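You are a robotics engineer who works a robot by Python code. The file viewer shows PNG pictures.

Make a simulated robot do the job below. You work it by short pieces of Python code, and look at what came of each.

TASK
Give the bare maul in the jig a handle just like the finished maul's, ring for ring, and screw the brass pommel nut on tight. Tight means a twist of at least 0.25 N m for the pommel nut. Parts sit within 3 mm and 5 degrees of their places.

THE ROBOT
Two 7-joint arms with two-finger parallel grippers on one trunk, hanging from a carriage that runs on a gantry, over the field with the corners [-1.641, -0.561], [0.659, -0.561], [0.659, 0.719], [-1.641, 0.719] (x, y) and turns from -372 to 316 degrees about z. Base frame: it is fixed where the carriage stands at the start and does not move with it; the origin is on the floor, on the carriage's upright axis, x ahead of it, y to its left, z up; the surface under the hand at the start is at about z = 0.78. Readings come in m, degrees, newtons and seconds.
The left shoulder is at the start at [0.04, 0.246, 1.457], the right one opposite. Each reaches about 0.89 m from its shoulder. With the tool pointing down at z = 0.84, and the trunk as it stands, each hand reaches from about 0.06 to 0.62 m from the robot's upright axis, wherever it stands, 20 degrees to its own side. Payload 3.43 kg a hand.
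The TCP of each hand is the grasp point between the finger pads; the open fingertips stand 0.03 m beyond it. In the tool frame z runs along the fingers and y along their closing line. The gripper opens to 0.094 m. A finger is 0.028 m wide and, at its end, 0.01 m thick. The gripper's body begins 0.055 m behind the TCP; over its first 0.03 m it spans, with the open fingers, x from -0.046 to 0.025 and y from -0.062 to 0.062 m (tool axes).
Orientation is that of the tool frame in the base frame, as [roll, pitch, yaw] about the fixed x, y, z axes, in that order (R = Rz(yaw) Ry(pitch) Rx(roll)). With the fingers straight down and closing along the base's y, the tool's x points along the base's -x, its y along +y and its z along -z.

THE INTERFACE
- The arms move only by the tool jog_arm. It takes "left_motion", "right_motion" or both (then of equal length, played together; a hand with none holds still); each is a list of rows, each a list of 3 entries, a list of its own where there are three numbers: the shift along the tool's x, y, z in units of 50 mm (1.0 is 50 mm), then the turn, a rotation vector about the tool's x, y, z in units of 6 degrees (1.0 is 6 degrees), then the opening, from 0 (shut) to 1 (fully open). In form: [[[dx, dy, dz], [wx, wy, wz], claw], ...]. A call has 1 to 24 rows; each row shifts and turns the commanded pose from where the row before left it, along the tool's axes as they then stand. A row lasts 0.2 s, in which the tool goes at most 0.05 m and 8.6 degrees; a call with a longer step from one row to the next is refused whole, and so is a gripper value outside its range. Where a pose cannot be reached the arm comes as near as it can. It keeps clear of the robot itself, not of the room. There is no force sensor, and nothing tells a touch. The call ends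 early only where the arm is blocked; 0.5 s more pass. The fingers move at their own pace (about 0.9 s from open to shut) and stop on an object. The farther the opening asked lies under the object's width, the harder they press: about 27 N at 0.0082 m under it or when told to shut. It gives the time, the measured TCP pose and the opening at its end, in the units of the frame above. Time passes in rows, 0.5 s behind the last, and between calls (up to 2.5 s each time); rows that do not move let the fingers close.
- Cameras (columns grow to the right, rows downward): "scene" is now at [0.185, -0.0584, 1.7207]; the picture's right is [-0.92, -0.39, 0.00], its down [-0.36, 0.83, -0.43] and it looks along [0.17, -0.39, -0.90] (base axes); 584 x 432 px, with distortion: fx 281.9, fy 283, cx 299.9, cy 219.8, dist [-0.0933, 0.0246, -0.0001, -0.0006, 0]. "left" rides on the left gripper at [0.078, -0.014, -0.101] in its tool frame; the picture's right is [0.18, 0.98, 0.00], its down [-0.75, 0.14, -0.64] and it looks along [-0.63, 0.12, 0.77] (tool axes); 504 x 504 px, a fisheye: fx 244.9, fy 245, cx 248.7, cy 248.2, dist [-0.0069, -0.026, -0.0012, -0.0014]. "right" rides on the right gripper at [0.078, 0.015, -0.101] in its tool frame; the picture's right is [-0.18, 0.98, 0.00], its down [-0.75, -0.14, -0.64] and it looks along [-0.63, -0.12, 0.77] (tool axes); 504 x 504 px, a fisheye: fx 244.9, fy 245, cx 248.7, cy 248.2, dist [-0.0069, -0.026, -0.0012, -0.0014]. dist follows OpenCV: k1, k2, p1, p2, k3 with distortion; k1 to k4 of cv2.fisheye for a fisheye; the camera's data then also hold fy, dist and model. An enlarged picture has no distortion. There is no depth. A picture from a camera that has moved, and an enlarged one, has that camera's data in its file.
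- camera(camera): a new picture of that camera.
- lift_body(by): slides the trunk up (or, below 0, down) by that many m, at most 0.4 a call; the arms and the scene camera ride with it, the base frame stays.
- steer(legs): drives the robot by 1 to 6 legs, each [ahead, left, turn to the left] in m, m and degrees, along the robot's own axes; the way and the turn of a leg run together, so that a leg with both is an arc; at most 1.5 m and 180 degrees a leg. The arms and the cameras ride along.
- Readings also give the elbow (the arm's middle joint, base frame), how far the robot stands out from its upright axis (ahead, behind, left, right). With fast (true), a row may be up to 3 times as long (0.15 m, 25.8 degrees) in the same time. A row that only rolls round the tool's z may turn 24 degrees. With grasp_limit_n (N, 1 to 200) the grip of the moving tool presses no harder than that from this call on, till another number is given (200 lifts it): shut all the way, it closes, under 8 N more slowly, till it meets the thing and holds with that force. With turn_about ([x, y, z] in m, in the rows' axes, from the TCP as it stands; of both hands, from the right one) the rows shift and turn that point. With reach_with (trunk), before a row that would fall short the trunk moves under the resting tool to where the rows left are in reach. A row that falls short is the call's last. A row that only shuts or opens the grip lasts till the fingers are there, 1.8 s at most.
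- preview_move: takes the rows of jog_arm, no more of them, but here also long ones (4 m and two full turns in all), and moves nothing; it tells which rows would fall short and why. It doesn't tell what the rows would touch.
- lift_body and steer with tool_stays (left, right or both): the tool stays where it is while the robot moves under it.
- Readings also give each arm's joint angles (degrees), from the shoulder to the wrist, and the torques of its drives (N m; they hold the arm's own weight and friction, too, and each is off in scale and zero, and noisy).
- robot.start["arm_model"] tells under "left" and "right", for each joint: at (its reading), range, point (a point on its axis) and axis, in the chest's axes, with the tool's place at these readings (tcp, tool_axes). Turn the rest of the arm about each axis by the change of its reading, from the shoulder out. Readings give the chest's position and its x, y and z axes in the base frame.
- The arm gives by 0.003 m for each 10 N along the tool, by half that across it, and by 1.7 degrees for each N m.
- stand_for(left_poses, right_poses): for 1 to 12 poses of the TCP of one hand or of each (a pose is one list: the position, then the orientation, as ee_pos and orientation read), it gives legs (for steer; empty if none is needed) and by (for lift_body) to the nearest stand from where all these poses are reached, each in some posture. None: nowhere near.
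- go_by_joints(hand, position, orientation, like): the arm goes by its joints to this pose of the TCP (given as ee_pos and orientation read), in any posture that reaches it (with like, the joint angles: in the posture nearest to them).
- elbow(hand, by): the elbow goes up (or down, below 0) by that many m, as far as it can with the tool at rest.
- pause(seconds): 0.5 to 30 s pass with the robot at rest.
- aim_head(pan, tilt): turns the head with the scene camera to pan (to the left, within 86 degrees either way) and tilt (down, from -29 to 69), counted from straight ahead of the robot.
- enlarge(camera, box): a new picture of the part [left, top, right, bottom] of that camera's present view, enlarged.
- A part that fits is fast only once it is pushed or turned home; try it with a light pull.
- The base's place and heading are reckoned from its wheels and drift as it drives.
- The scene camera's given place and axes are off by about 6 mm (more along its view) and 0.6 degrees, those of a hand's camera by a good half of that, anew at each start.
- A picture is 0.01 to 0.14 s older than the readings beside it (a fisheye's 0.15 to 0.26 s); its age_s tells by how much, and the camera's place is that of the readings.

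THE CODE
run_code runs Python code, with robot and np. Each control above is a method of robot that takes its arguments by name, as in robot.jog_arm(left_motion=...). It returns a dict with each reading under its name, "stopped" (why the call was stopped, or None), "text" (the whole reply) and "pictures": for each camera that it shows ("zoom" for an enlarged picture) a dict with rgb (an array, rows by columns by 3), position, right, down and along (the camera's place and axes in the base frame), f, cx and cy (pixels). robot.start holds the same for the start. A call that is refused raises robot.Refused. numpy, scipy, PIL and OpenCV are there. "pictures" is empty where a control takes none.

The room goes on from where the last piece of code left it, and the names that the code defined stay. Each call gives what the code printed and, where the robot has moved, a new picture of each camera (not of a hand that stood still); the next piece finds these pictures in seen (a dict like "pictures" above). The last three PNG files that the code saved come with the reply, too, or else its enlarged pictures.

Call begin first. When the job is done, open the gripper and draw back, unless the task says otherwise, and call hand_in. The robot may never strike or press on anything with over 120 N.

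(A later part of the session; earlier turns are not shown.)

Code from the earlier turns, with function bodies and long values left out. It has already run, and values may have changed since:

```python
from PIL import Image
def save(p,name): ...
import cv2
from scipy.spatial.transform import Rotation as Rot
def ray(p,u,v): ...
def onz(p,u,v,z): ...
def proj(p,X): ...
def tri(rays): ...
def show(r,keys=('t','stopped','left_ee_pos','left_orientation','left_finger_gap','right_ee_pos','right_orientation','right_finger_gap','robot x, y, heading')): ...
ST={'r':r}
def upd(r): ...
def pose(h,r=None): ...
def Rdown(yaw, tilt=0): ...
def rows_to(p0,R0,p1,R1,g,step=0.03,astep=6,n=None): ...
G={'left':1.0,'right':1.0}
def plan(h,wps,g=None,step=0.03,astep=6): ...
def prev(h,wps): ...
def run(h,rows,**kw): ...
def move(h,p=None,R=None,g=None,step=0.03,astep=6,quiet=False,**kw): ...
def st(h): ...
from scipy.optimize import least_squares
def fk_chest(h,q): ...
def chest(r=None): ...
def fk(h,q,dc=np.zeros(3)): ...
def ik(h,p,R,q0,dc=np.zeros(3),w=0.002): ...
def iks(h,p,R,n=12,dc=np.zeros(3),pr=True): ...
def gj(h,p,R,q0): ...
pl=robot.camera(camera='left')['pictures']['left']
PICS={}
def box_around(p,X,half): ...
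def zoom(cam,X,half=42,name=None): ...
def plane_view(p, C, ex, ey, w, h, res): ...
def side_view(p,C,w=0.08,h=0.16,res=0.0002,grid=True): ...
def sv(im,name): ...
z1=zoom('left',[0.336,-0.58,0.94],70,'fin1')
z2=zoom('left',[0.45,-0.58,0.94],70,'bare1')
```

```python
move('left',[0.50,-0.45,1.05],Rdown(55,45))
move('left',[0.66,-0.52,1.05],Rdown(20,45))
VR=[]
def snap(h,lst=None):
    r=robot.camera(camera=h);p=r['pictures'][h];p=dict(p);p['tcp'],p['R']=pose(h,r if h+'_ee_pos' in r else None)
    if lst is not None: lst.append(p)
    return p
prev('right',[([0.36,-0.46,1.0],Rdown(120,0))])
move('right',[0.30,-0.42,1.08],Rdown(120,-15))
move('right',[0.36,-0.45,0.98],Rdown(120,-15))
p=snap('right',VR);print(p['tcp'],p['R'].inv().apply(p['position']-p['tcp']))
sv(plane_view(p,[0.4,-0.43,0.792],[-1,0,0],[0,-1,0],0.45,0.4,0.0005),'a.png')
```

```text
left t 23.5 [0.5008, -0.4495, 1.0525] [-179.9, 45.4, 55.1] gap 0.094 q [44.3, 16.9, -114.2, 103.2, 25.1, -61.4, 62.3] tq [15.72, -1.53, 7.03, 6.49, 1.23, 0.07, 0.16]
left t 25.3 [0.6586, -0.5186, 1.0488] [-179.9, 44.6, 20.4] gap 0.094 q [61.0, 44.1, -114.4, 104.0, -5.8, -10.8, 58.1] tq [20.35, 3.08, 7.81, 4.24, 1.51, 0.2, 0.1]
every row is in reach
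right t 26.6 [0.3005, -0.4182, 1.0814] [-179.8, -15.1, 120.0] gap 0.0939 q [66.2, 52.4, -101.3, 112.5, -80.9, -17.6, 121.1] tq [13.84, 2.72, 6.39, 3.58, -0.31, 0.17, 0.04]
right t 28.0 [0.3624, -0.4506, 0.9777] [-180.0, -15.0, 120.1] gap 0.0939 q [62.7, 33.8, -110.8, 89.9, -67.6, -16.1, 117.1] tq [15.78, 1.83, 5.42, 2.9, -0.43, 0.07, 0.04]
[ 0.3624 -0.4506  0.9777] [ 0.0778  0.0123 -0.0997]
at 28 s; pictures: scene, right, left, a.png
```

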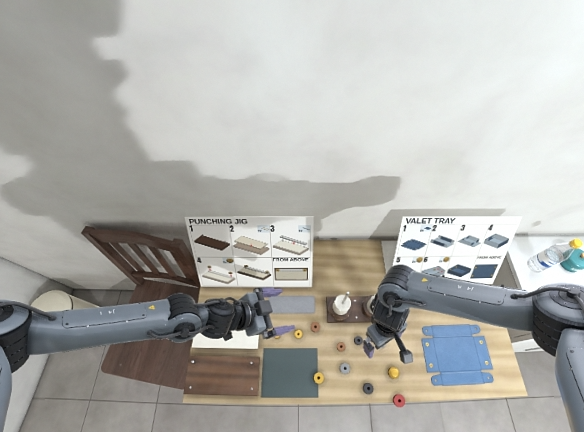

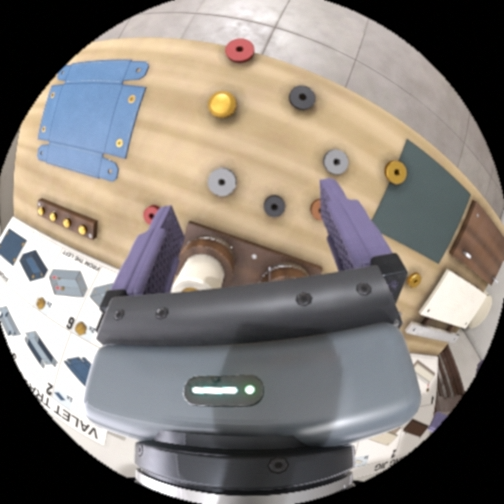

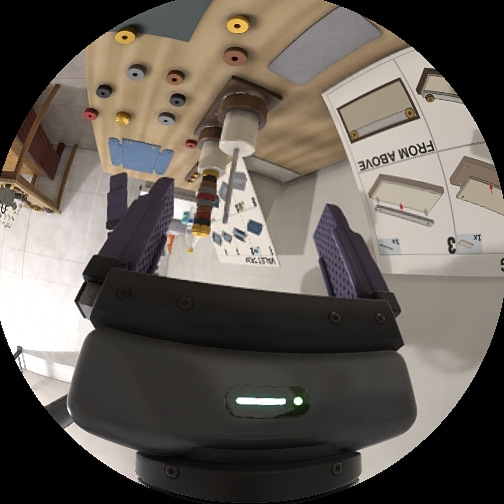

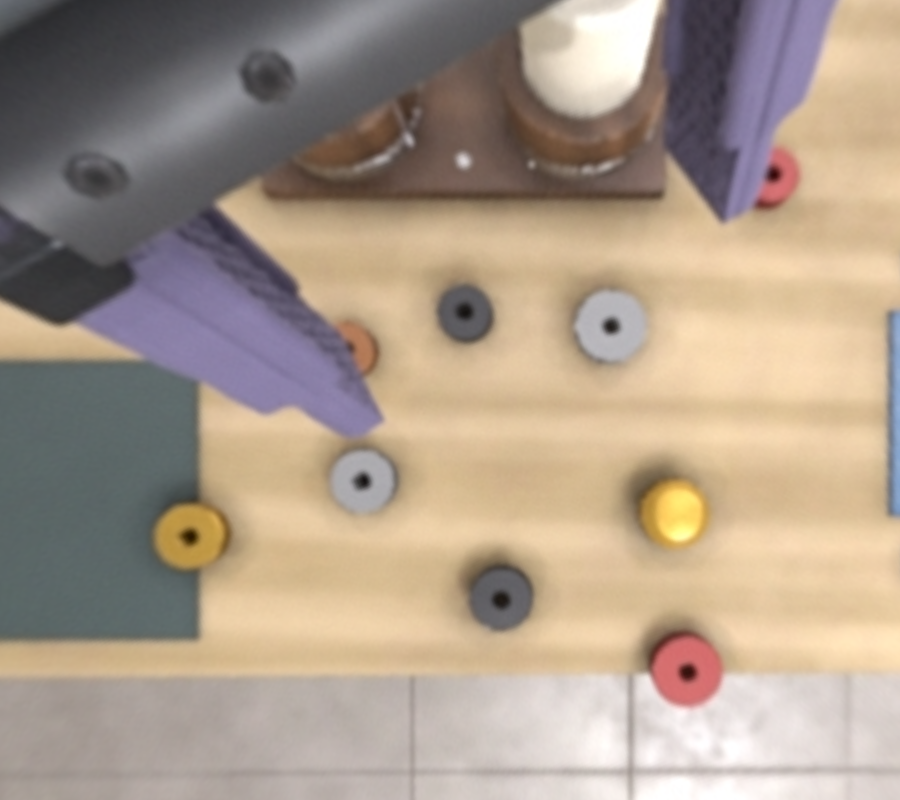

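```python
r=robot.camera(camera='right');print(r.keys(),r['text']);print(r['pictures']['right']['position'],VR[0]['position'])
for i in range(3):
    r=upd(robot.pause(seconds=0.5));st('right')
    p=robot.camera(camera='right')['pictures']['right'];t,R=pose('right')
    print(p['position'],R.inv().apply(p['position']-t),R.inv().apply(np.array([p['right'],p['down'],p['along']])).ravel())
p=robot.start['pictures']['right'];t,R=pose('right',robot.start)
print(R.inv().apply(p['position']-t),R.inv().apply(np.array([p['right'],p['down'],p['along']])).ravel())
p=robot.start['pictures']['left'];t,R=pose('left',robot.start)
print(R.inv().apply(p['position']-t),R.inv().apply(np.array([p['right'],p['down'],p['along']])).ravel())
```

```text
dict_keys(['stopped', 'text', 'taken', 'pictures']) taken
[ 0.3483 -0.4017  1.0941] [ 0.3483 -0.4017  1.0941]
right t 28.5 [0.3625, -0.4505, 0.9779] [-179.9, -14.9, 120.1] gap 0.0939 q [62.7, 34.0, -110.8, 90.0, -67.6, -16.2, 117.1] tq [16.49, 1.85, 5.63, 2.89, -0.51, 0.05, 0.09]
[ 0.3483 -0.4015  1.0942] [ 0.0778  0.0121 -0.0997] [-0.1846  0.9828  0.0002 -0.7534 -0.1413 -0.6423 -0.6312 -0.1188  0.7665]
right t 29.0 [0.3624, -0.4505, 0.9781] [-179.9, -14.9, 120.1] gap 0.0939 q [62.7, 34.0, -110.8, 90.1, -67.6, -16.2, 117.1] tq [16.41, 1.76, 6.15, 3.1, -0.57, 0.11, 0.12]
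[ 0.3483 -0.4015  1.0943] [ 0.0777  0.0122 -0.0996] [-0.1846  0.9828  0.0002 -0.7533 -0.1413 -0.6424 -0.6312 -0.1188  0.7665]
right t 29.5 [0.3624, -0.4505, 0.978] [-179.9, -14.9, 120.1] gap 0.0939 q [62.7, 34.0, -110.8, 90.1, -67.6, -16.2, 117.1] tq [16.41, 1.28, 5.67, 2.9, -0.54, 0.07, 0.11]
[ 0.3483 -0.4015  1.0943] [ 0.0777  0.0122 -0.0997] [-0.1846  0.9828  0.0002 -0.7534 -0.1413 -0.6423 -0.6311 -0.1187  0.7665]
[ 0.0779  0.0153 -0.1011] [-0.184   0.983   0.0016 -0.7547 -0.1402 -0.6409 -0.6298 -0.1191  0.7676]
[ 0.079  -0.0143 -0.1012] [ 0.1854  0.9827  0.0014 -0.7526  0.1429 -0.6428 -0.6319  0.1182  0.766 ]
at 29 s; pictures: scene
```

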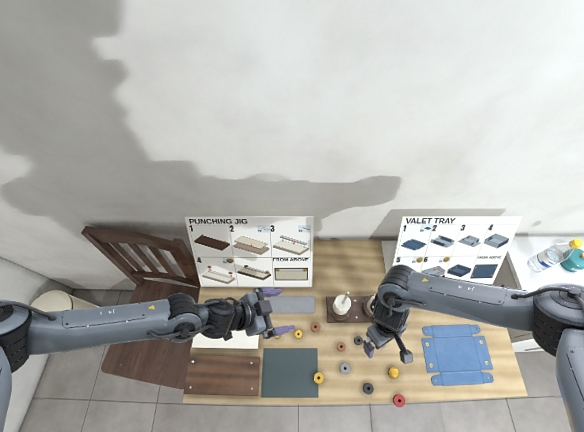

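```python
MT={'right':(np.array([0.078,0.015,-0.101]),None),'left':(np.array([0.078,-0.014,-0.101]),None)}
def orth(M):
    U,s,V=np.linalg.svd(M);return U@V
CM={'right':orth(np.array([[-0.1843,0.9829,0.0],[-0.754,-0.1414,-0.6415],[-0.6305,-0.1182,0.7671]]).T),'left':orth(np.array([[0.1843,0.9829,0.0],[-0.754,0.1414,-0.6415],[-0.6305,0.1182,0.7671]]).T)}
def campose(h,p=None):
    p=p or robot.camera(camera=h)['pictures'][h]
    Rc=orth(np.array([p['right'],p['down'],p['along']]).T);R=Rc@CM[h].T
    return np.array(p['position'])-R@MT[h][0],Rot.from_matrix(R)
LOG=[]
cp,cR=campose('right')
tg=[([0.40,-0.45,0.98],Rdown(90,-10)),([0.40,-0.47,0.95],Rdown(60,0)),([0.46,-0.42,0.95],Rdown(120,0)),([0.42,-0.38,0.95],Rdown(180,-10)),([0.36,-0.38,0.92],Rdown(210,0)),([0.33,-0.40,0.92],Rdown(150,10)),([0.33,-0.42,0.95],Rdown(90,-5))]
prev('right',tg)
for p1,R1 in tg:
    r=run('right',rows_to(cp,cR,np.array(p1),R1,1.0));cp,cR=np.array(p1),R1
    upd(robot.pause(seconds=0.5))
    p=snap('right',VR);a,A=campose('right',p);b,B=pose('right');c,C,_=fk('right',ST['r']['right_joint angles'])
    print('cam',((a-cp)*1000).round(1),np.degrees((A*cR.inv()).as_rotvec()).round(2),'read',((b-cp)*1000).round(1),np.degrees((B*cR.inv()).as_rotvec()).round(2),'fk',((c-cp)*1000).round(1),ST['r']['chest position'])
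```

```text
every row is in reach
cam [-0.7 -0.3  2.3] [0.23 0.01 0.12] read [1.7 3.1 3. ] [0.3 0.  0.1] fk [1.9 0.9 2.8] [0.5978, -0.1222, 1.5467]
cam [-1.7  1.8  3.1] [ 0.   -0.21 -0.  ] read [2.1 2.5 4.1] [ 0.11 -0.41 -0.  ] fk [-0.2  2.6  3.3] [0.5966, -0.1224, 1.5466]
cam [-1.3  0.8  1.4] [-0.02 -0.36  0.16] read [-0.3  2.8  2.2] [ 0.1  -0.17  0.  ] fk [-0.9  2.8  3.5] [0.5968, -0.1211, 1.5485]
cam [1.2 0.4 1.8] [ 0.07 -0.23 -0.22] read [1.4 1.6 1.7] [ 0.2  -0.1  -0.33] fk [0.3 2.7 3.3] [0.5967, -0.1211, 1.5482]
cam [1.2 2.2 2.1] [-0.25 -0.29  0.01] read [1.4 1.3 3.5] [-0.26 -0.15 -0.  ] fk [-0.1  2.9  3.3] [0.5968, -0.1211, 1.5481]
cam [0.4 1.5 0.7] [ 0.09 -0.27 -0.16] read [1.1 2.1 3.8] [ 0.02 -0.36 -0.16] fk [0.4 3.4 3.3] [0.5968, -0.1211, 1.5483]
cam [0.4 1.7 1.1] [-0.19 -0.12  0.18] read [1.9 1.2 1.5] [-0.1  -0.2   0.08] fk [0.6 1.9 1.6] [0.5974, -0.1224, 1.545]
at 49 s; pictures: scene, right
```

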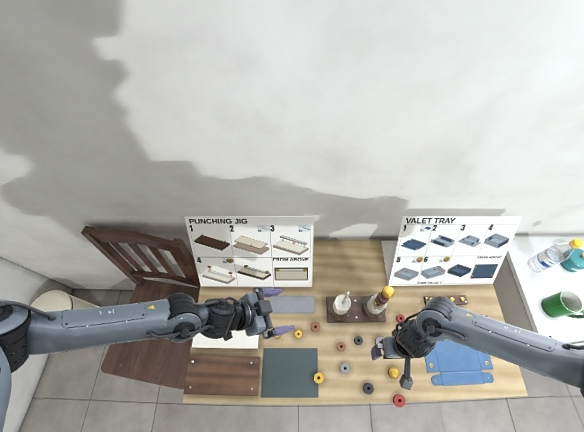

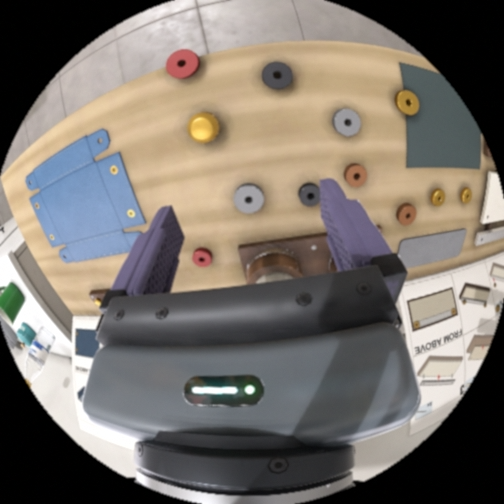

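```python
RINGS={'brass':(0.530,-0.362),'black_s':(0.393,-0.474),'brown_a':(0.450,-0.455),'brown_b':(0.530,-0.522),'grey_l':(0.319,-0.467),'grey_m':(0.444,-0.390),'red_l':(0.281,-0.294),'red_s':(0.238,-0.543),'black_m':(0.374,-0.330)}
def top(p,C,w=0.06,res=0.0004):
    return plane_view(p,C,[1,0,0],[0,1,0],w,w,res)
def findhole(p,C,res=0.0002,w=0.024):
    im=top(p,C,w,res).astype(float);g=cv2.GaussianBlur(im.max(2),(0,0),3)
    n=g.shape[0];yy,xx=np.mgrid[:n,:n];rr=np.hypot(xx-n/2,yy-n/2)*res
    gs=cv2.GaussianBlur(g,(0,0),8).copy();gs[rr>0.008]=999;v,u=np.unravel_index(gs.argmin(),gs.shape)
    r2=np.hypot(xx-u,yy-v)*res
    bg=np.median(g[(r2>0.007)&(r2<0.010)]);lo=g[v,u]
    m=((g<(bg*0.6+lo*0.4))&(r2<0.0065)).astype(np.uint8)
    if m.sum()<20: return None
    M=cv2.moments(m);u,v=M['m10']/M['m00'],M['m01']/M['m00']
    return np.array([C[0]+(u+0.5)*res-w/2,C[1]+w/2-(v+0.5)*res,C[2]]),2*np.sqrt(m.sum()/np.pi)*res,lo/bg
tiles=[];DET={}
for i,p in enumerate(VR):
    row=[]
    for k,xy in RINGS.items():
        C=np.array([*xy,0.792]);im=top(p,C,0.05,0.0005).copy();f=findhole(p,C)
        if f is not None:
            DET[i,k]=f;u=(f[0][0]-C[0]+0.025)/0.0005;v=(C[1]+0.025-f[0][1])/0.0005
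            cv2.circle(im,(int(u),int(v)),2,(0,255,0),-1);cv2.putText(im,'%d %.1f'%(i,f[1]*1000),(2,12),0,0.4,(255,255,0),1)
        row.append(im)
    tiles.append(np.hstack(row))
sv(np.vstack(tiles),'a.png')
```

```text
at 49 s; pictures: a.png
```

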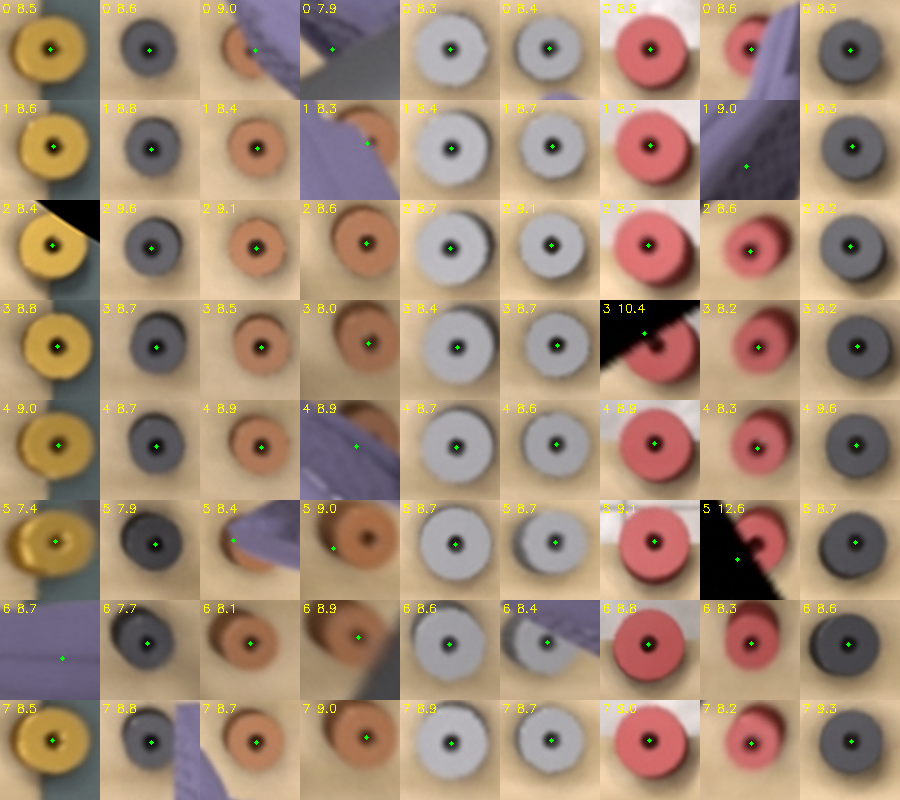

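```python
bad={(0,'brown_a'),(0,'brown_b'),(0,'red_s'),(1,'brown_b'),(1,'red_s'),(3,'red_l'),(4,'brown_b'),(5,'brown_a'),(5,'brown_b'),(5,'red_s'),(6,'brass'),(6,'grey_m'),(5,'brass')}
OBS=[(i,k,proj(VR[i],DET[i,k][0])[0]) for (i,k) in DET if (i,k) not in bad]
names=list(RINGS)
cmds=[([0.3624,-0.4506,0.9777],None)]+tg
# tracker poses: view0 is where the tracker was initialised
c0,R0=campose('right',VR[0])
TP=[(c0,R0)]+[(np.array(a),b) for a,b in tg]
# rigid offset tracker->base from both noisy readings
A_=[];B_=[];dR=[]
for (a,b),p in zip(TP,VR):
    for (x,X) in (campose('right',p),(p['tcp'],p['R'])):
        A_.append(a);B_.append(x);dR.append((X*b.inv()).as_rotvec())
OR=Rot.from_rotvec(np.mean(dR,0));Ot=np.mean(np.array(B_)-OR.apply(A_),0)
print(np.degrees(OR.as_rotvec()),'resid',(np.array(B_)-OR.apply(A_)-Ot).std(0))
TP=[(OR.apply(a)+Ot,OR*b) for a,b in TP]
CMD={'right':TP[-1]}
CAL={'right':np.zeros(6),'left':np.zeros(6)}
def campic(h,p,t,R,cal=None):
    cal=CAL[h] if cal is None else cal
    q=dict(p);Rc=R.as_matrix()@Rot.from_rotvec(cal[3:]).as_matrix()@CM[h]
    q['position']=t+R.apply(MT[h][0]+cal[:3]);q['right'],q['down'],q['along']=Rc.T
    return q
def res(x):
    cal=x[:6];P=x[6:33].reshape(9,3);E=x[33:].reshape(-1,6);o=[]
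    cams=[campic('right',VR[i],TP[i][0]+E[i,:3],Rot.from_rotvec(E[i,3:])*TP[i][1],cal) for i in range(len(TP))]
    for i,k,uv in OBS: o+=list((proj(cams[i],P[names.index(k)])[0]-uv)/0.25)
    o+=list(cal[:3]/0.003)+list(cal[3:]/0.006)+list((E[:,:3]/0.0006).ravel())+list((E[:,3:]/0.002).ravel())
    return np.array(o)
x0=np.r_[np.zeros(6),np.array([[*RINGS[k],0.792] for k in names]).ravel(),np.zeros(6*len(TP))]
s=least_squares(res,x0,x_scale=0.001,loss='soft_l1');x=s.x
cov=np.linalg.inv(s.jac.T@s.jac);sd=np.sqrt(np.diag(cov))
print('cal',x[:3]*1000,np.degrees(x[3:6]),'sd',sd[:3]*1000,np.degrees(sd[3:6]));print('rms px',np.sqrt((s.fun[:2*len(OBS)]**2).mean())*0.25)
for k,P,e in zip(names,x[6:33].reshape(9,3),sd[6:33].reshape(9,3)): print(k,P,e)
E=x[33:].reshape(-1,6);print(np.c_[E[:,:3]*1000,np.degrees(E[:,3:])].round(2))
```

```text
[ 0.0252 -0.183  -0.0141] resid [0.0012 0.0009 0.0011]
cal [ 1.629   1.5298 -3.1113] [ 0.1091 -0.0321  0.1769] sd [0.7857 0.7885 2.4736] [0.1297 0.1291 0.2788]
rms px 0.1003613203946503
brass [ 0.5374 -0.3581  0.7887] [0.0013 0.001  0.0024]
black_s [ 0.3958 -0.4738  0.7881] [0.0005 0.0006 0.0022]
brown_a [ 0.4571 -0.4543  0.7879] [0.0007 0.0007 0.0022]
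brown_b [ 0.5433 -0.5206  0.7888] [0.0015 0.0014 0.0026]
grey_l [ 0.32   -0.4661  0.7888] [0.0005 0.0006 0.0021]
grey_m [ 0.4489 -0.3863  0.7875] [0.0007 0.0006 0.0022]
red_l [ 0.2808 -0.2871  0.7885] [0.0008 0.001  0.0022]
red_s [ 0.2368 -0.5443  0.789 ] [0.0011 0.0011 0.0022]
black_m [ 0.3771 -0.3248  0.7881] [0.0006 0.0007 0.0021]
[[ 0.18  0.2   0.44  0.05  0.01  0.  ]
 [-0.03 -0.18  0.69  0.01  0.02  0.07]
 [-0.12  0.32  0.09  0.02 -0.01 -0.13]
 [-0.45  0.14 -0.06  0.04  0.03  0.17]
 [ 0.33  0.05 -0.24  0.   -0.05 -0.23]
 [-0.22 -0.42 -0.52 -0.03  0.03  0.03]
 [ 0.24  0.47  0.01  0.02 -0.08 -0.12]
 [ 0.03 -1.   -0.24 -0.12  0.04  0.1 ]]
at 49 s; pictures: none, as the robot has not moved
```

```python
CAL['right']=x[:6].copy();RP={k:P.copy() for k,P in zip(names,x[6:33].reshape(9,3))}
CMD['left']=campose('left')
HIST={'right':[],'left':[]}
def mv(h,p=None,R=None,g=None,step=0.03,astep=6,n=None,quiet=False,hold=0,**kw):
    p0,R0=CMD[h];p=p0 if p is None else np.array(p,float);R=R0 if R is None else R
    g=G[h] if g is None else g
    rows=rows_to(p0,R0,p,R,g,step,astep,n)+[[[0,0,0],[0,0,0],float(g)]]*hold
    r=run(h,rows,**kw);CMD[h]=(p,R)
    if not quiet or r['stopped']: rep(h)
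    return r
def rep(h):
    p,R=CMD[h];a,A=campose(h);b,B=pose(h);r=ST['r']
    HIST[h].append((p,R,a,A,b,B))
    print(h,'t',r['t'],'cmd',p,'err cam',((a-p)*1000).round(1),'read',((b-p)*1000).round(1),'rot',np.degrees(((A*R.inv()).as_rotvec()+(B*R.inv()).as_rotvec())/2).round(2),'gap',r[h+'_finger_gap'],'q',np.round(r[h+'_joint angles']).astype(int),'tq',r[h+'_joint torques'])
def pv(h,wps):
    p,Rc=CMD[h];rows=[]
    for p1,R1 in wps:
        p1=np.array(p1,float);rows+=rows_to(p,Rc,p1,R1,G[h],0.15,30);p,Rc=p1,R1
    print(robot.preview_move(**{h+'_motion':rows})['text'])
def cam(h,X=None,half=42):
    # picture with calibrated pose from the commanded tool pose; X = point to enlarge around
    p=robot.camera(camera=h)['pictures'][h];q=campic(h,p,*CMD[h])
    if X is None: return q
    b=box_around(q,X,half);b=[int(round(min(504,max(0,v)))) for v in b]
    z=dict(robot.enlarge(camera=h,box=b)['pictures']['zoom'])
    M=np.array([q['right'],q['down'],q['along']]).T@np.array([p['right'],p['down'],p['along']])
    for k in('right','down','along'): z[k]=M@np.array(z[k])
    z['position']=q['position'];return z
def tw(h,v): return CMD[h][0]+CMD[h][1].apply(v)
FT={}
for g in (1.0,0.35,0.0):
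    mv('right',g=g,hold=1);gap=ST['r']['right_finger_gap']
    FT[g]=(gap,[cam('right',tw('right',[0.008,s*gap/2,0.03]),42) for s in(-1,1)])
ims=[]
for g,(gap,zs) in FT.items():
    row=[]
    for z,s_ in zip(zs,(-1,1)):
        im=z['rgb'].copy()
        for xx in(-0.01,0,0.01):
            u,v=proj(z,tw('right',[xx,s_*gap/2,0.03]))[0];cv2.circle(im,(int(u),int(v)),2,(255,0,0),-1)
        row.append(im)
    ims.append(np.hstack(row))
sv(ims[0],'a.png');sv(ims[1],'b.png');sv(ims[2],'c.png')
```

```text
right t 49.0 cmd [ 0.3307 -0.4185  0.9519] err cam [-0.3  0.2 -0.8] read [ 1.2 -0.2 -0.5] rot [-0.17  0.02  0.15] gap 0.0939 q [ 45  50 -95  98 -56 -29 130] tq [12.13, 5.32, 5.77, 4.87, -0.12, 0.1, 0.07]
right t 50.4 cmd [ 0.3307 -0.4185  0.9519] err cam [-0.4  0.2 -0.8] read [ 1.1 -0.2 -0.5] rot [-0.17  0.08  0.16] gap 0.0323 q [ 45  50 -95  98 -56 -29 130] tq [12.35, 4.81, 5.16, 4.51, -0.06, 0.04, 0.11]
right t 51.6 cmd [ 0.3307 -0.4185  0.9519] err cam [-0.4  0.3 -0.8] read [ 1.1 -0.2 -0.5] rot [-0.17  0.08  0.16] gap 0.0 q [ 45  50 -95  98 -56 -29 130] tq [12.59, 5.02, 5.49, 4.04, -0.14, 0.05, 0.1]
at 52 s; pictures: scene, right, a.png, b.png, c.png
```

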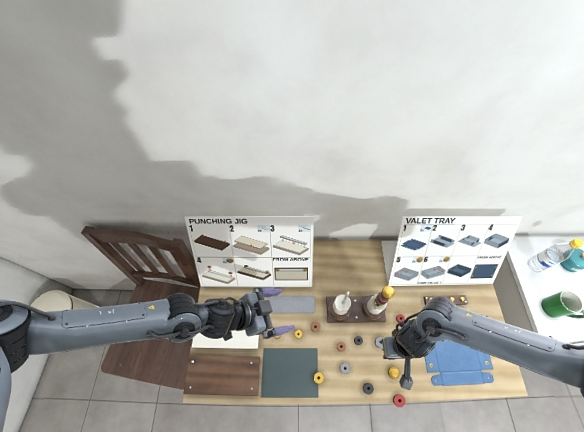

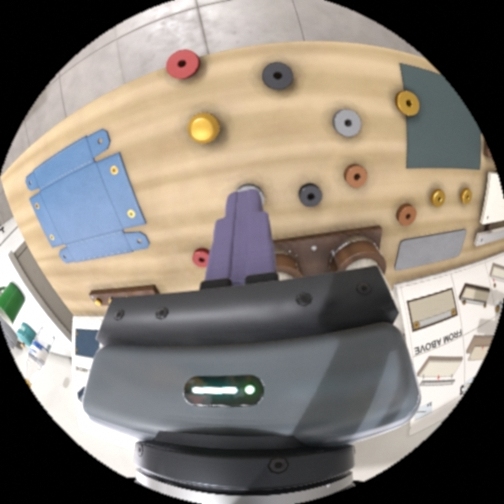

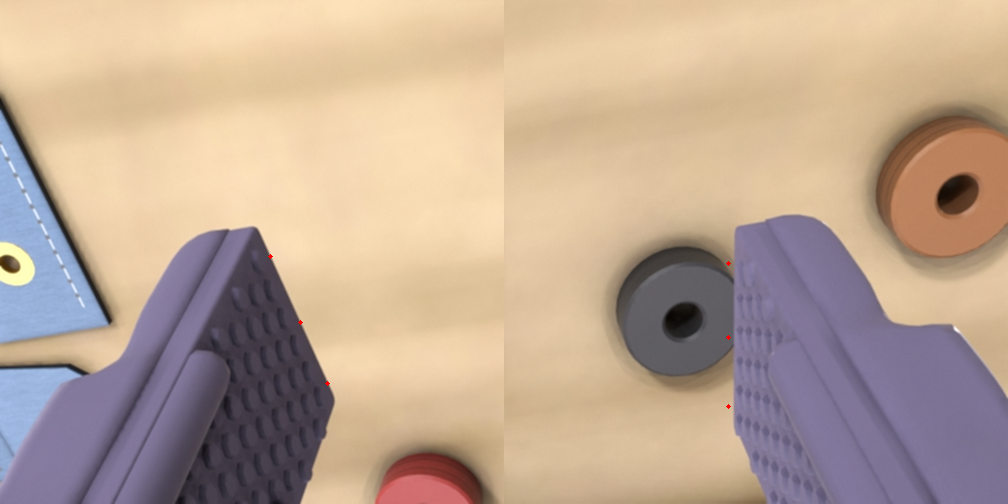

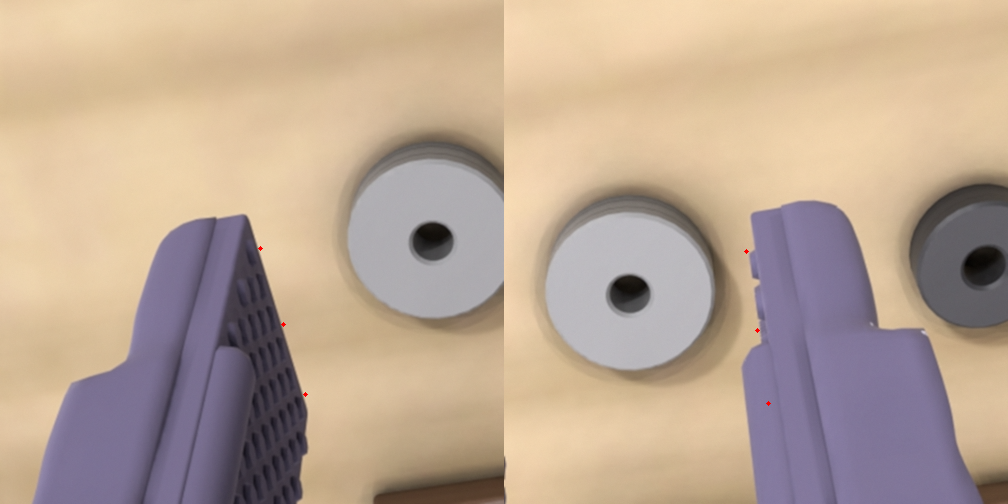

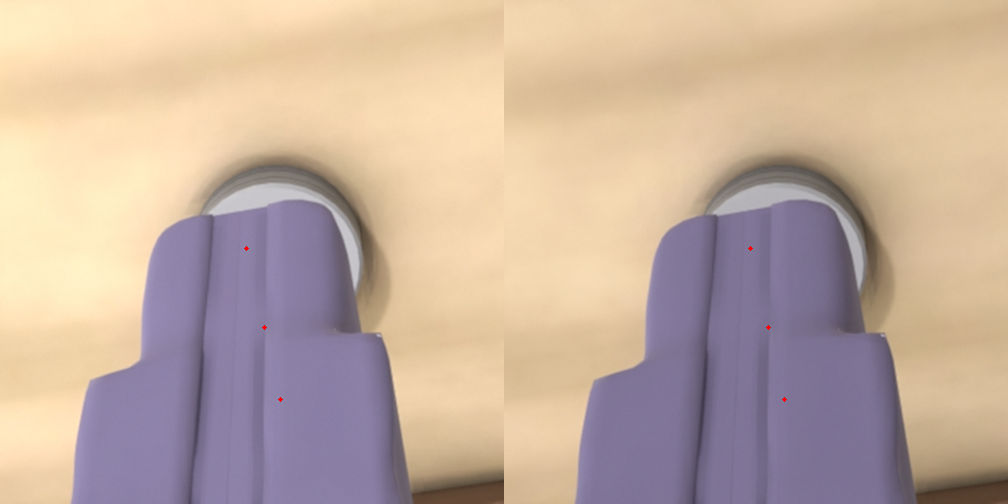

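```python
t,R=CMD['right']
def tray(z,u,v,h='right'):
    t,R=CMD[h];o,d=ray(z,u,v);return R.inv().apply(o-t),R.inv().apply(d)
for side,obs in((-1,[(1.0,0,256,227),(0.35,0,246,214),(0.0,0,241,210)]),(1,[(1.0,1,232,226),(0.35,1,248,212),(0.0,0,241,210)])):
    rs=[]
    for g,i,u,v in obs:
        o,d=tray(FT[g][1][i],u,v);rs.append((o-np.array([0,side*FT[g][0]/2,0]),d))
    print(side,tri(rs))
o,d=tray(FT[1.0][1][0],334,400);print(o+d*(0.03-o[2])/d[2])
o,d=tray(FT[1.0][1][1],231,428);print(o+d*(0.03-o[2])/d[2])
mv('right',[0.38,-0.46,1.09],Rdown(120,0),g=0.6)
TV=[]
for p1,R1 in[([0.42,-0.53,1.07],Rdown(120,10)),([0.445,-0.575,1.06],Rdown(120,0)),([0.47,-0.56,1.06],Rdown(70,0)),([0.43,-0.58,1.07],Rdown(170,0))]:
    mv('right',p1,R1,hold=2);TV.append(cam('right',[0.445,-0.58,1.0],42))
sv(np.vstack([np.hstack([TV[0]['rgb'],TV[1]['rgb']]),np.hstack([TV[2]['rgb'],TV[3]['rgb']])]),'a.png')
```

```text
-1 (array([0.0147, 0.0001, 0.0293]), [np.float64(0.00023032963386447264), np.float64(0.0004040273135443368), np.float64(0.00030498895989024505)])
1 (array([0.015 , 0.0007, 0.0289]), [np.float64(0.00018159422188106816), np.float64(0.0004880888524265788), np.float64(0.00031786150714582264)])
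[-0.0128 -0.0471  0.03  ]
[-0.0135  0.0478  0.03  ]
right t 53.3 cmd [ 0.38 -0.46  1.09] err cam [-0.3  0.3 -1.7] read [-0.5  0.9 -0.1] rot [-0.22 -0.01  0.22] gap 0.0561 q [ 64  48 -96 116 -74 -27 125] tq [14.68, 2.25, 6.88, 3.23, 0.18, -0.08, 0.02]
right t 54.6 cmd [ 0.42 -0.53  1.07] err cam [ 0.7  0.5 -0.6] read [ 1.8  0.8 -0.1] rot [-0.05  0.04  0.21] gap 0.0561 q [ 62  43 -95 106 -62 -30 114] tq [16.46, 1.37, 7.47, 3.49, 0.52, 0.02, 0.08]
right t 55.7 cmd [ 0.445 -0.575  1.06 ] err cam [-0.8 -0.3 -0.4] read [1.2 1.6 0.7] rot [ 0.   -0.08  0.26] gap 0.0561 q [ 65  29 -94  87 -72 -20 114] tq [19.34, 0.44, 7.09, 2.76, 0.16, -0.13, 0.06]
right t 57.9 cmd [ 0.47 -0.56  1.06] err cam [-0.7  0.8 -0.6] read [0.3 0.8 1.4] rot [-0.    0.04 -0.15] gap 0.0561 q [ 60  27 -86  88 -78 -26 166] tq [18.15, -0.38, 7.09, 3.4, 0.18, 0.05, 0.07]
right t 61.8 cmd [ 0.43 -0.58  1.07] err cam [ 1.4  1.1 -1. ] read [ 0.7  0.9 -0.5] rot [-0.   -0.18  0.23] gap 0.0561 q [  75   30 -107   90  -65  -13   68] tq [19.49, 0.12, 7.63, 1.3, -0.01, -0.11, 0.13]
at 62 s; pictures: scene, right, a.png
```

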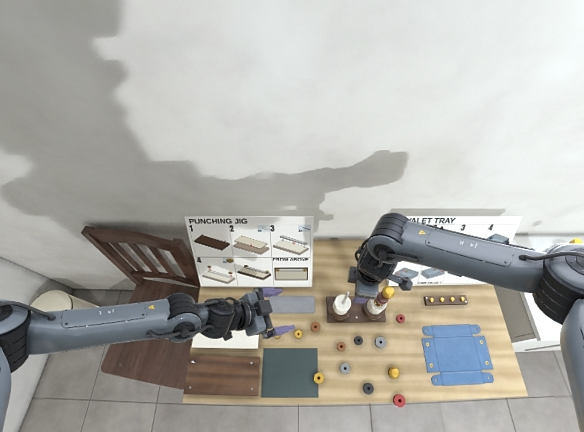

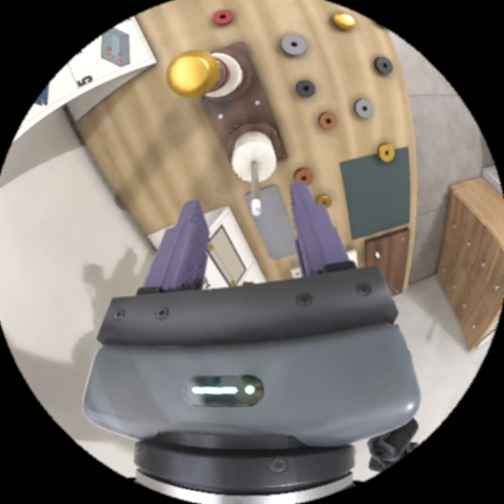

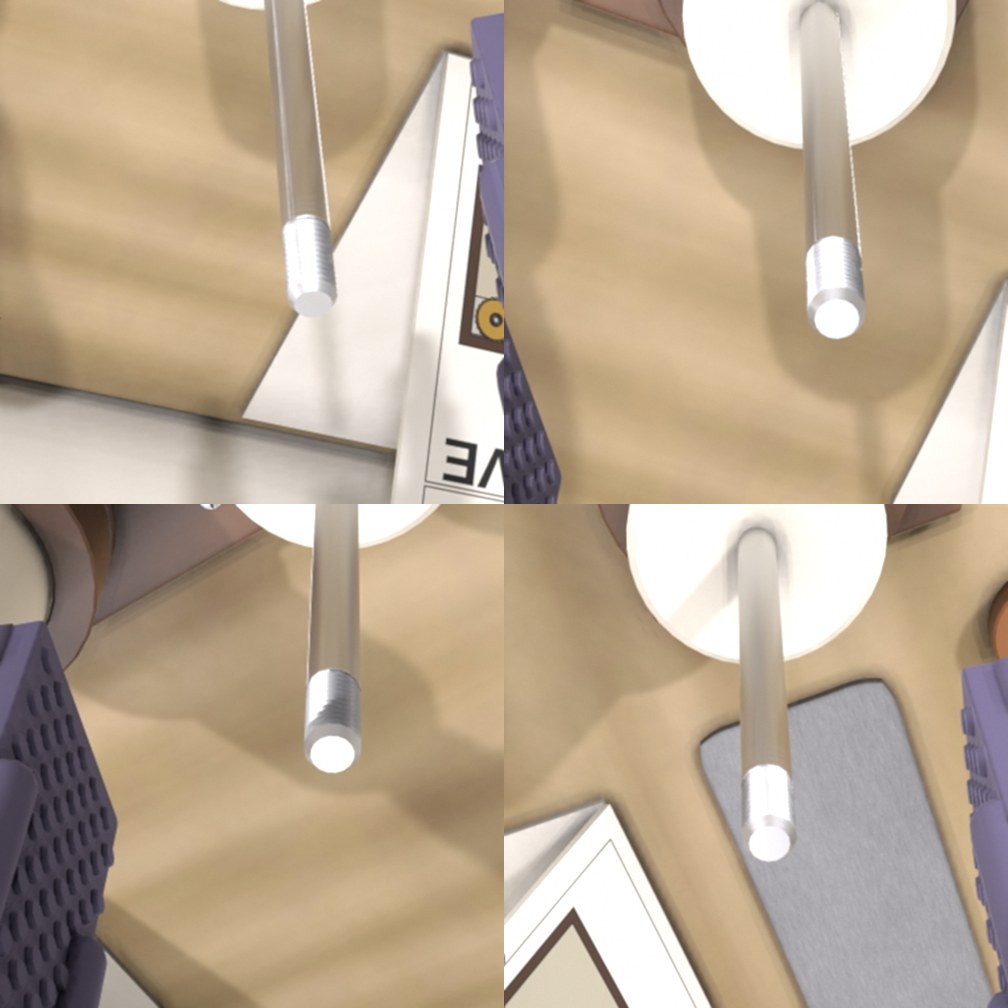

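```python
TIP,e=tri([ray(TV[0],314,303),ray(TV[1],332,318),ray(TV[2],333,249),ray(TV[3],266,339)]);print(TIP,e)
print('base',tri([ray(TV[1],316,20),ray(TV[3],253,40)]))
for z,uv in zip(TV,[(314,303),(332,318),(333,249),(266,339)]): print(onz(z,*uv,TIP[2]))
pv('right',[([0.45,-0.45,1.08],Rdown(135)),([0.537,-0.358,1.0],Rdown(135)),([0.537,-0.358,0.81],Rdown(135))])
mv('right',[0.45,-0.45,1.08],Rdown(135))
mv('right',[0.537,-0.358,1.0],Rdown(135))
mv('right',[0.537,-0.358,0.86],Rdown(135),hold=2)
z=cam('right',RP['brass'],42);save(z,'a.png')
```

```text
[ 0.4565 -0.5821  1.0031] [np.float64(0.00046679337919404483), np.float64(0.0005907945692906773), np.float64(0.0002103703376001181), np.float64(0.0010972672464640628)]
base (array([ 0.4568, -0.5823,  0.8829]), [np.float64(0.0011691292165654326), np.float64(0.0011691292165655564)])
[ 0.4567 -0.5828  1.0031]
[ 0.4569 -0.5826  1.0031]
[ 0.4567 -0.5821  1.0031]
[ 0.4554 -0.5814  1.0031]
every row is in reach
right t 63.5 cmd [ 0.45 -0.45  1.08] err cam [ 0.3 -0.6 -0.5] read [2.1 0.3 1.7] rot [-0.28 -0.11 -0.  ] gap 0.0561 q [  69   35 -104  114  -72  -27  122] tq [15.75, -0.16, 6.61, 3.06, 0.02, 0.11, 0.06]
right t 65.0 cmd [ 0.537 -0.358  1.   ] err cam [-0.6 -1.6  0.9] read [ 0.5 -1.1  0.8] rot [-0.24  0.09  0.02] gap 0.0561 q [  56   19 -110  106  -68  -40  130] tq [13.63, -2.17, 5.6, 5.58, 0.2, 0.07, 0.03]
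right t 66.7 cmd [ 0.537 -0.358  0.86 ] err cam [-1.3 -0.9  0.2] read [1.7 0.7 1.4] rot [-0.17 -0.02  0.14] gap 0.0561 q [  46   13 -118   79  -43  -36  106] tq [12.27, -2.15, 4.04, 4.41, 0.08, 0.1, 0.03]
at 67 s; pictures: scene, right, a.png
```

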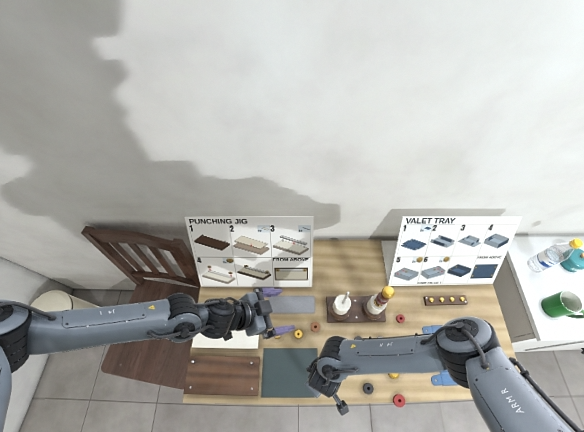

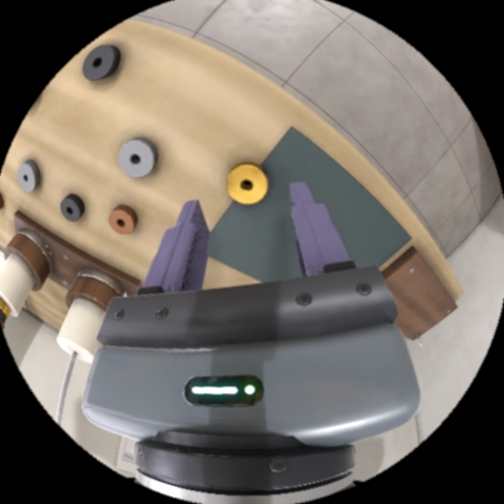

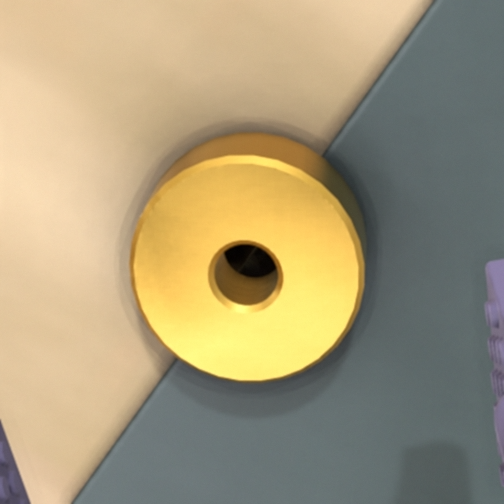

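```python
from scipy.optimize import minimize
from scipy.ndimage import map_coordinates
def circfit(p,C,r0,ex=(1,0,0),ey=(0,1,0),search=0.003,dr=0.0007,angs=None,res=0.0001):
    w=2*(r0+search+0.003);im=plane_view(p,C,ex,ey,w,w,res).astype(np.float32);g=cv2.GaussianBlur(im,(0,0),1.2)
    gx=cv2.Sobel(g,cv2.CV_32F,1,0)/8;gy=cv2.Sobel(g,cv2.CV_32F,0,1)/8;n=im.shape[0];c0=n/2-0.5
    a=np.radians(np.arange(0,360,4.) if angs is None else angs);ca,sa=np.cos(a),-np.sin(a)
    def sc(x):
        u=c0+x[0]+x[2]*ca;v=c0-x[1]+x[2]*sa
        uu=u.astype(np.float32)[None];vv=v.astype(np.float32)[None]
        A=cv2.remap(gx,uu,vv,cv2.INTER_LINEAR)[0];B=cv2.remap(gy,uu,vv,cv2.INTER_LINEAR)[0]
        return -np.mean(np.log1p(np.linalg.norm(A*ca[:,None]+B*sa[:,None],axis=1)))
    S=int(search/res);best=sorted((sc((i,j,r)),i,j,r) for i in range(-S,S+1,2) for j in range(-S,S+1,2) for r in np.arange((r0-dr)/res,(r0+dr)/res+.1,2))[0]
    x=minimize(sc,best[1:],method='Nelder-Mead',options=dict(initial_simplex=np.array(best[1:],float)+np.vstack([np.zeros(3),np.eye(3)]))).x
    return np.array(C)+np.array(ex)*x[0]*res+np.array(ey)*x[1]*res,x[2]*res
def overlay(p,circs,im=None):
    im=p['rgb'].copy() if im is None else im
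    for c in circs:
        C,r=c[0],c[1];col=c[2] if len(c)>2 else (0,255,0)
        a=np.radians(np.arange(0,360,10));X=np.array(C)+r*np.c_[np.cos(a),np.sin(a),0*a]
        for u,v in list(proj(p,X))+list(proj(p,C)): cv2.circle(im,(int(round(u)),int(round(v))),1,col,-1)
    return im
c1=circfit(z,RP['brass'],0.005);c2=circfit(z,RP['brass'],0.0155);print(c1,c2)
sv(cv2.resize(overlay(z,[c1,c2,(c2[0]-[0,0,0.012],0.016,(255,0,0))]),None,fx=1.8,fy=1.8),'a.png')
```

```text
(array([ 0.5374, -0.3593,  0.7887]), np.float64(0.004519564973911626)) (array([ 0.5379, -0.3593,  0.7887]), np.float64(0.01632940483400602))
at 67 s; pictures: a.png
```

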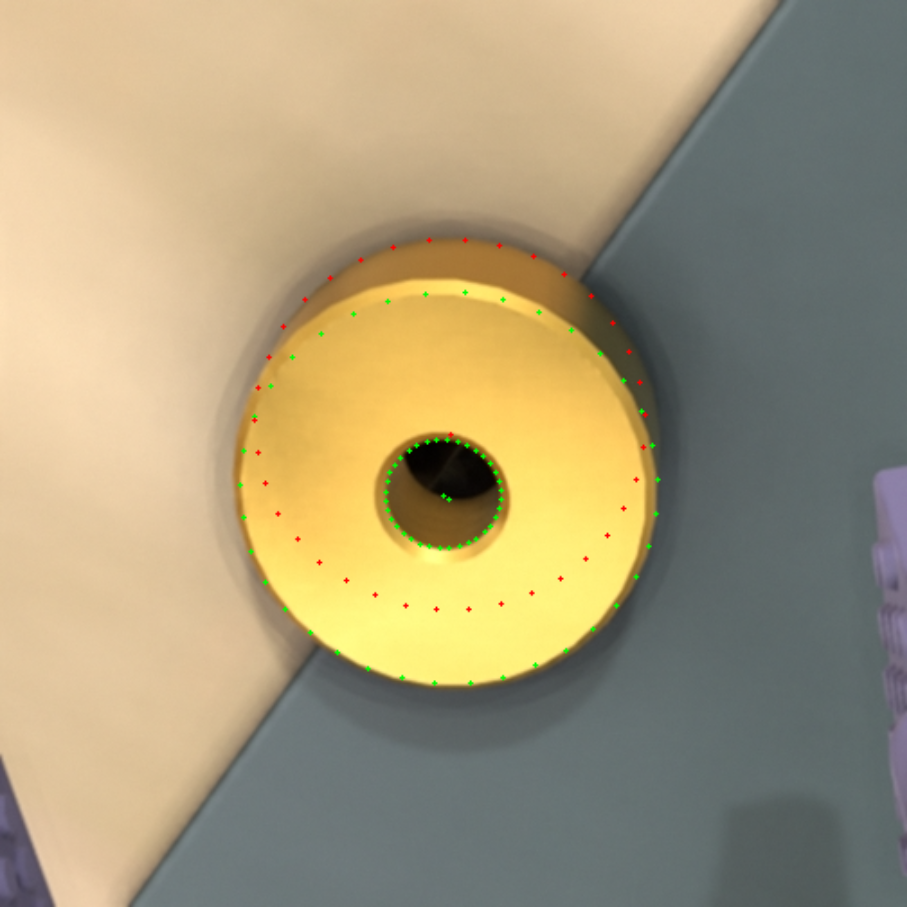

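```python
FO=np.array([0.0008,0.0004,0])
Rg=Rdown(135);P=np.array([0.5374,-0.3593,0.8095])-Rg.apply(FO)
mv('right',P+[0,0,0.012],Rg,step=0.02);mv('right',P,Rg,step=0.006,hold=2)
z=cam('right',RP['brass'],60);c1=circfit(z,RP['brass'],0.0045);print(c1)
save(z,'a.png')
zl=cam('left',RP['brass'],42);save(zl,'b.png')
```

```text
right t 67.6 cmd [ 0.5377 -0.3601  0.8215] err cam [-0.3 -0.4  0.2] read [0.4 0.4 0.3] rot [-0.2   0.02  0.25] gap 0.0561 q [  42    9 -121   69  -38  -32  102] tq [12.06, -3.21, 4.04, 4.48, 0.1, -0.06, 0.11]
right t 68.6 cmd [ 0.5377 -0.3601  0.8095] err cam [0.  0.1 2.2] read [ 1.3 -0.5  2.1] rot [ 0.05 -0.19  0.19] gap 0.0561 q [  41    8 -121   66  -36  -30  101] tq [10.53, -2.73, 3.08, 3.74, 0.13, 0.1, 0.07]
(array([ 0.5362, -0.3587,  0.7887]), np.float64(0.004509828536407996))
at 69 s; pictures: scene, right, a.png, b.png
```

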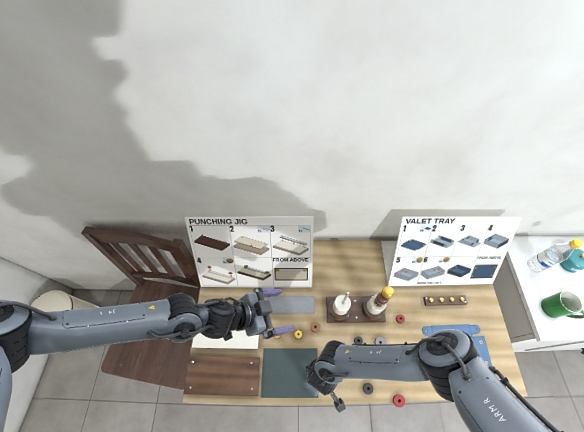

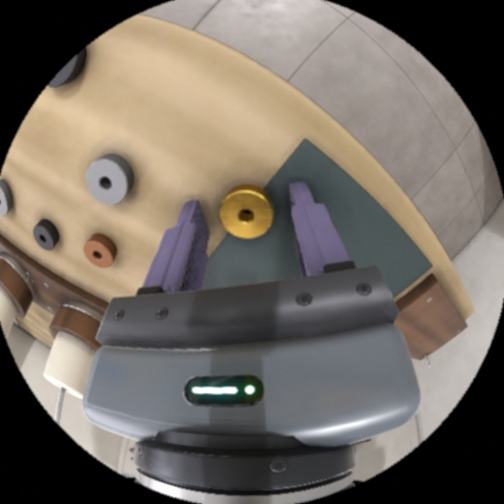

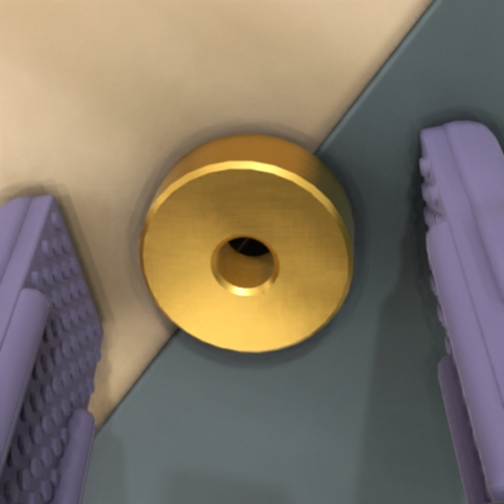

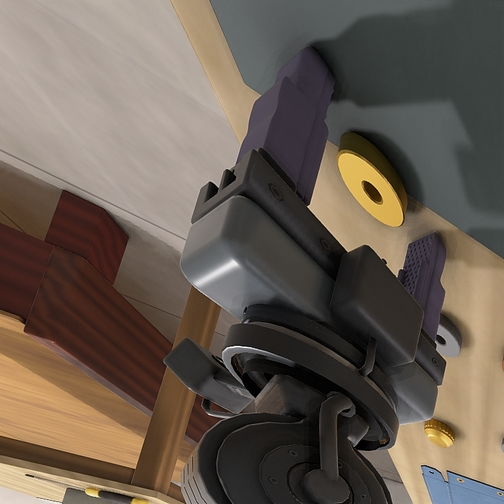

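```python
mv('right',P+[0,0,0.0045],Rg,hold=2)
z=cam('right',RP['brass'],60)
for zz in(0.7887,0.791,0.793):
    C=np.r_[RP['brass'][:2],zz];print(zz,circfit(z,C,0.0045),circfit(z,C,0.016,angs=np.arange(200,430,4.)))
save(z,'a.png')
zl=cam('left',RP['brass'],42);save(zl,'b.png')
```

```text
right t 69.3 cmd [ 0.5377 -0.3601  0.814 ] err cam [-0.4  0.8 -0.9] read [-0.8  1.1 -0.4] rot [-0.15 -0.04  0.11] gap 0.0562 q [  41    8 -121   67  -36  -31  101] tq [11.81, -4.11, 3.79, 4.26, 0.09, -0.12, 0.06]
0.7887 (array([ 0.5383, -0.3617,  0.7887]), np.float64(0.0046110348038186635)) (array([ 0.5394, -0.3621,  0.7887]), np.float64(0.016437601688280946))
0.791 (array([ 0.5375, -0.3605,  0.791 ]), np.float64(0.004529235003616451)) (array([ 0.5386, -0.3609,  0.791 ]), np.float64(0.016134648814291254))
0.793 (array([ 0.5368, -0.3594,  0.793 ]), np.float64(0.0044544270618238424)) (array([ 0.5378, -0.3598,  0.793 ]), np.float64(0.01588490957499187))
at 69 s; pictures: scene, a.png, b.png
```

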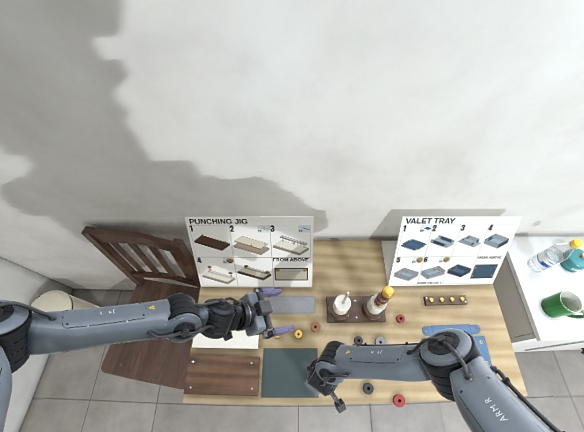

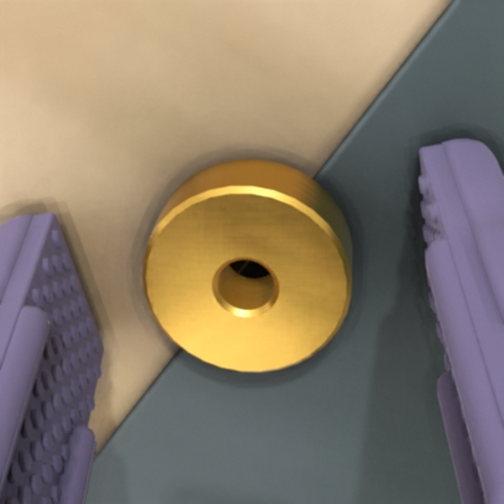

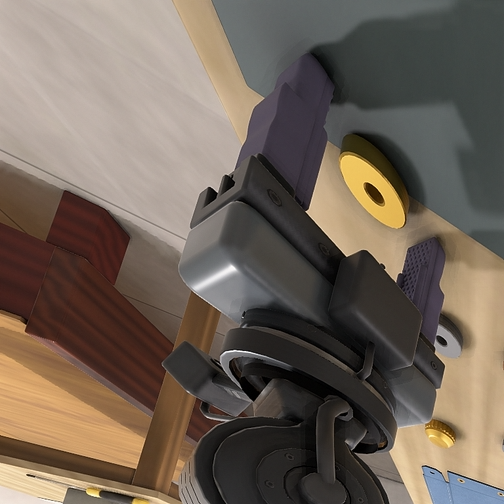

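```python
mv('right',P+[0,0,0.0038],Rg)
mv('right',g=0.0,hold=1)
mv('right',P+[0,0,0.03],Rg,step=0.01)
mv('right',[0.53,-0.38,1.06],Rg,hold=1)
def inhand(ztop,D,save_as='a.png'):
    t,R=CMD['right'];z=cam('right',tw('right',[0,0,ztop]),50)
    ex,ey=R.apply([1,0,0]),R.apply([0,-1,0])
    c1=circfit(z,tw('right',[0.0008,0.0004,ztop]),0.0045,ex,ey,dr=0.0003)
    c2=circfit(z,c1[0],D/2,ex,ey,search=0.0012,angs=np.arange(130,231,3.),dr=0.0)
    a,b=R.inv().apply(c1[0]-t),R.inv().apply(c2[0]-t)
    print('in hand hole',a*1000,'r',round(c1[1]*1000,2),'outer',b*1000,round(c2[1]*1000,2))
    sv(overlay(z,[c1]),save_as);return a
H=inhand(0.0213,0.032)
```

```text
right t 69.9 cmd [ 0.5377 -0.3601  0.8133] err cam [-0.2  0.9 -0.5] read [ 0.1 -0.4  1.4] rot [-0.21 -0.    0.22] gap 0.0562 q [  41    8 -121   67  -36  -31  101] tq [11.97, -4.03, 3.77, 3.99, -0.04, 0.0, 0.04]
right t 71.1 cmd [ 0.5377 -0.3601  0.8133] err cam [ 0.1  1.4 -0.3] read [0.4 0.1 1.6] rot [-0.21 -0.01  0.21] gap 0.0329 q [  41    8 -121   67  -36  -31  101] tq [11.69, -3.6, 3.8, 4.13, -0.05, -0.04, 0.03]
right t 72.2 cmd [ 0.5377 -0.3601  0.8395] err cam [ 1.  -0.2  0.7] read [0.6 1.1 0.4] rot [-0.27 -0.08  0.13] gap 0.0329 q [  43   11 -119   74  -40  -34  103] tq [11.33, -3.2, 4.54, 4.45, -0.05, 0.08, 0.01]
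right t 74.2 cmd [ 0.53 -0.38  1.06] err cam [-0.1 -1.3  0.3] read [ 1.3 -1.4  0.6] rot [-0.12  0.    0.13] gap 0.0329 q [  68   19 -112  114  -72  -31  139] tq [14.2, -2.08, 6.48, 4.28, 0.09, -0.16, 0.02]
in hand hole [ 2.3817  0.2948 21.3   ] r 4.61 outer [ 2.1069  0.0434 21.3   ] 16.04
at 74 s; pictures: scene, right, a.png
```

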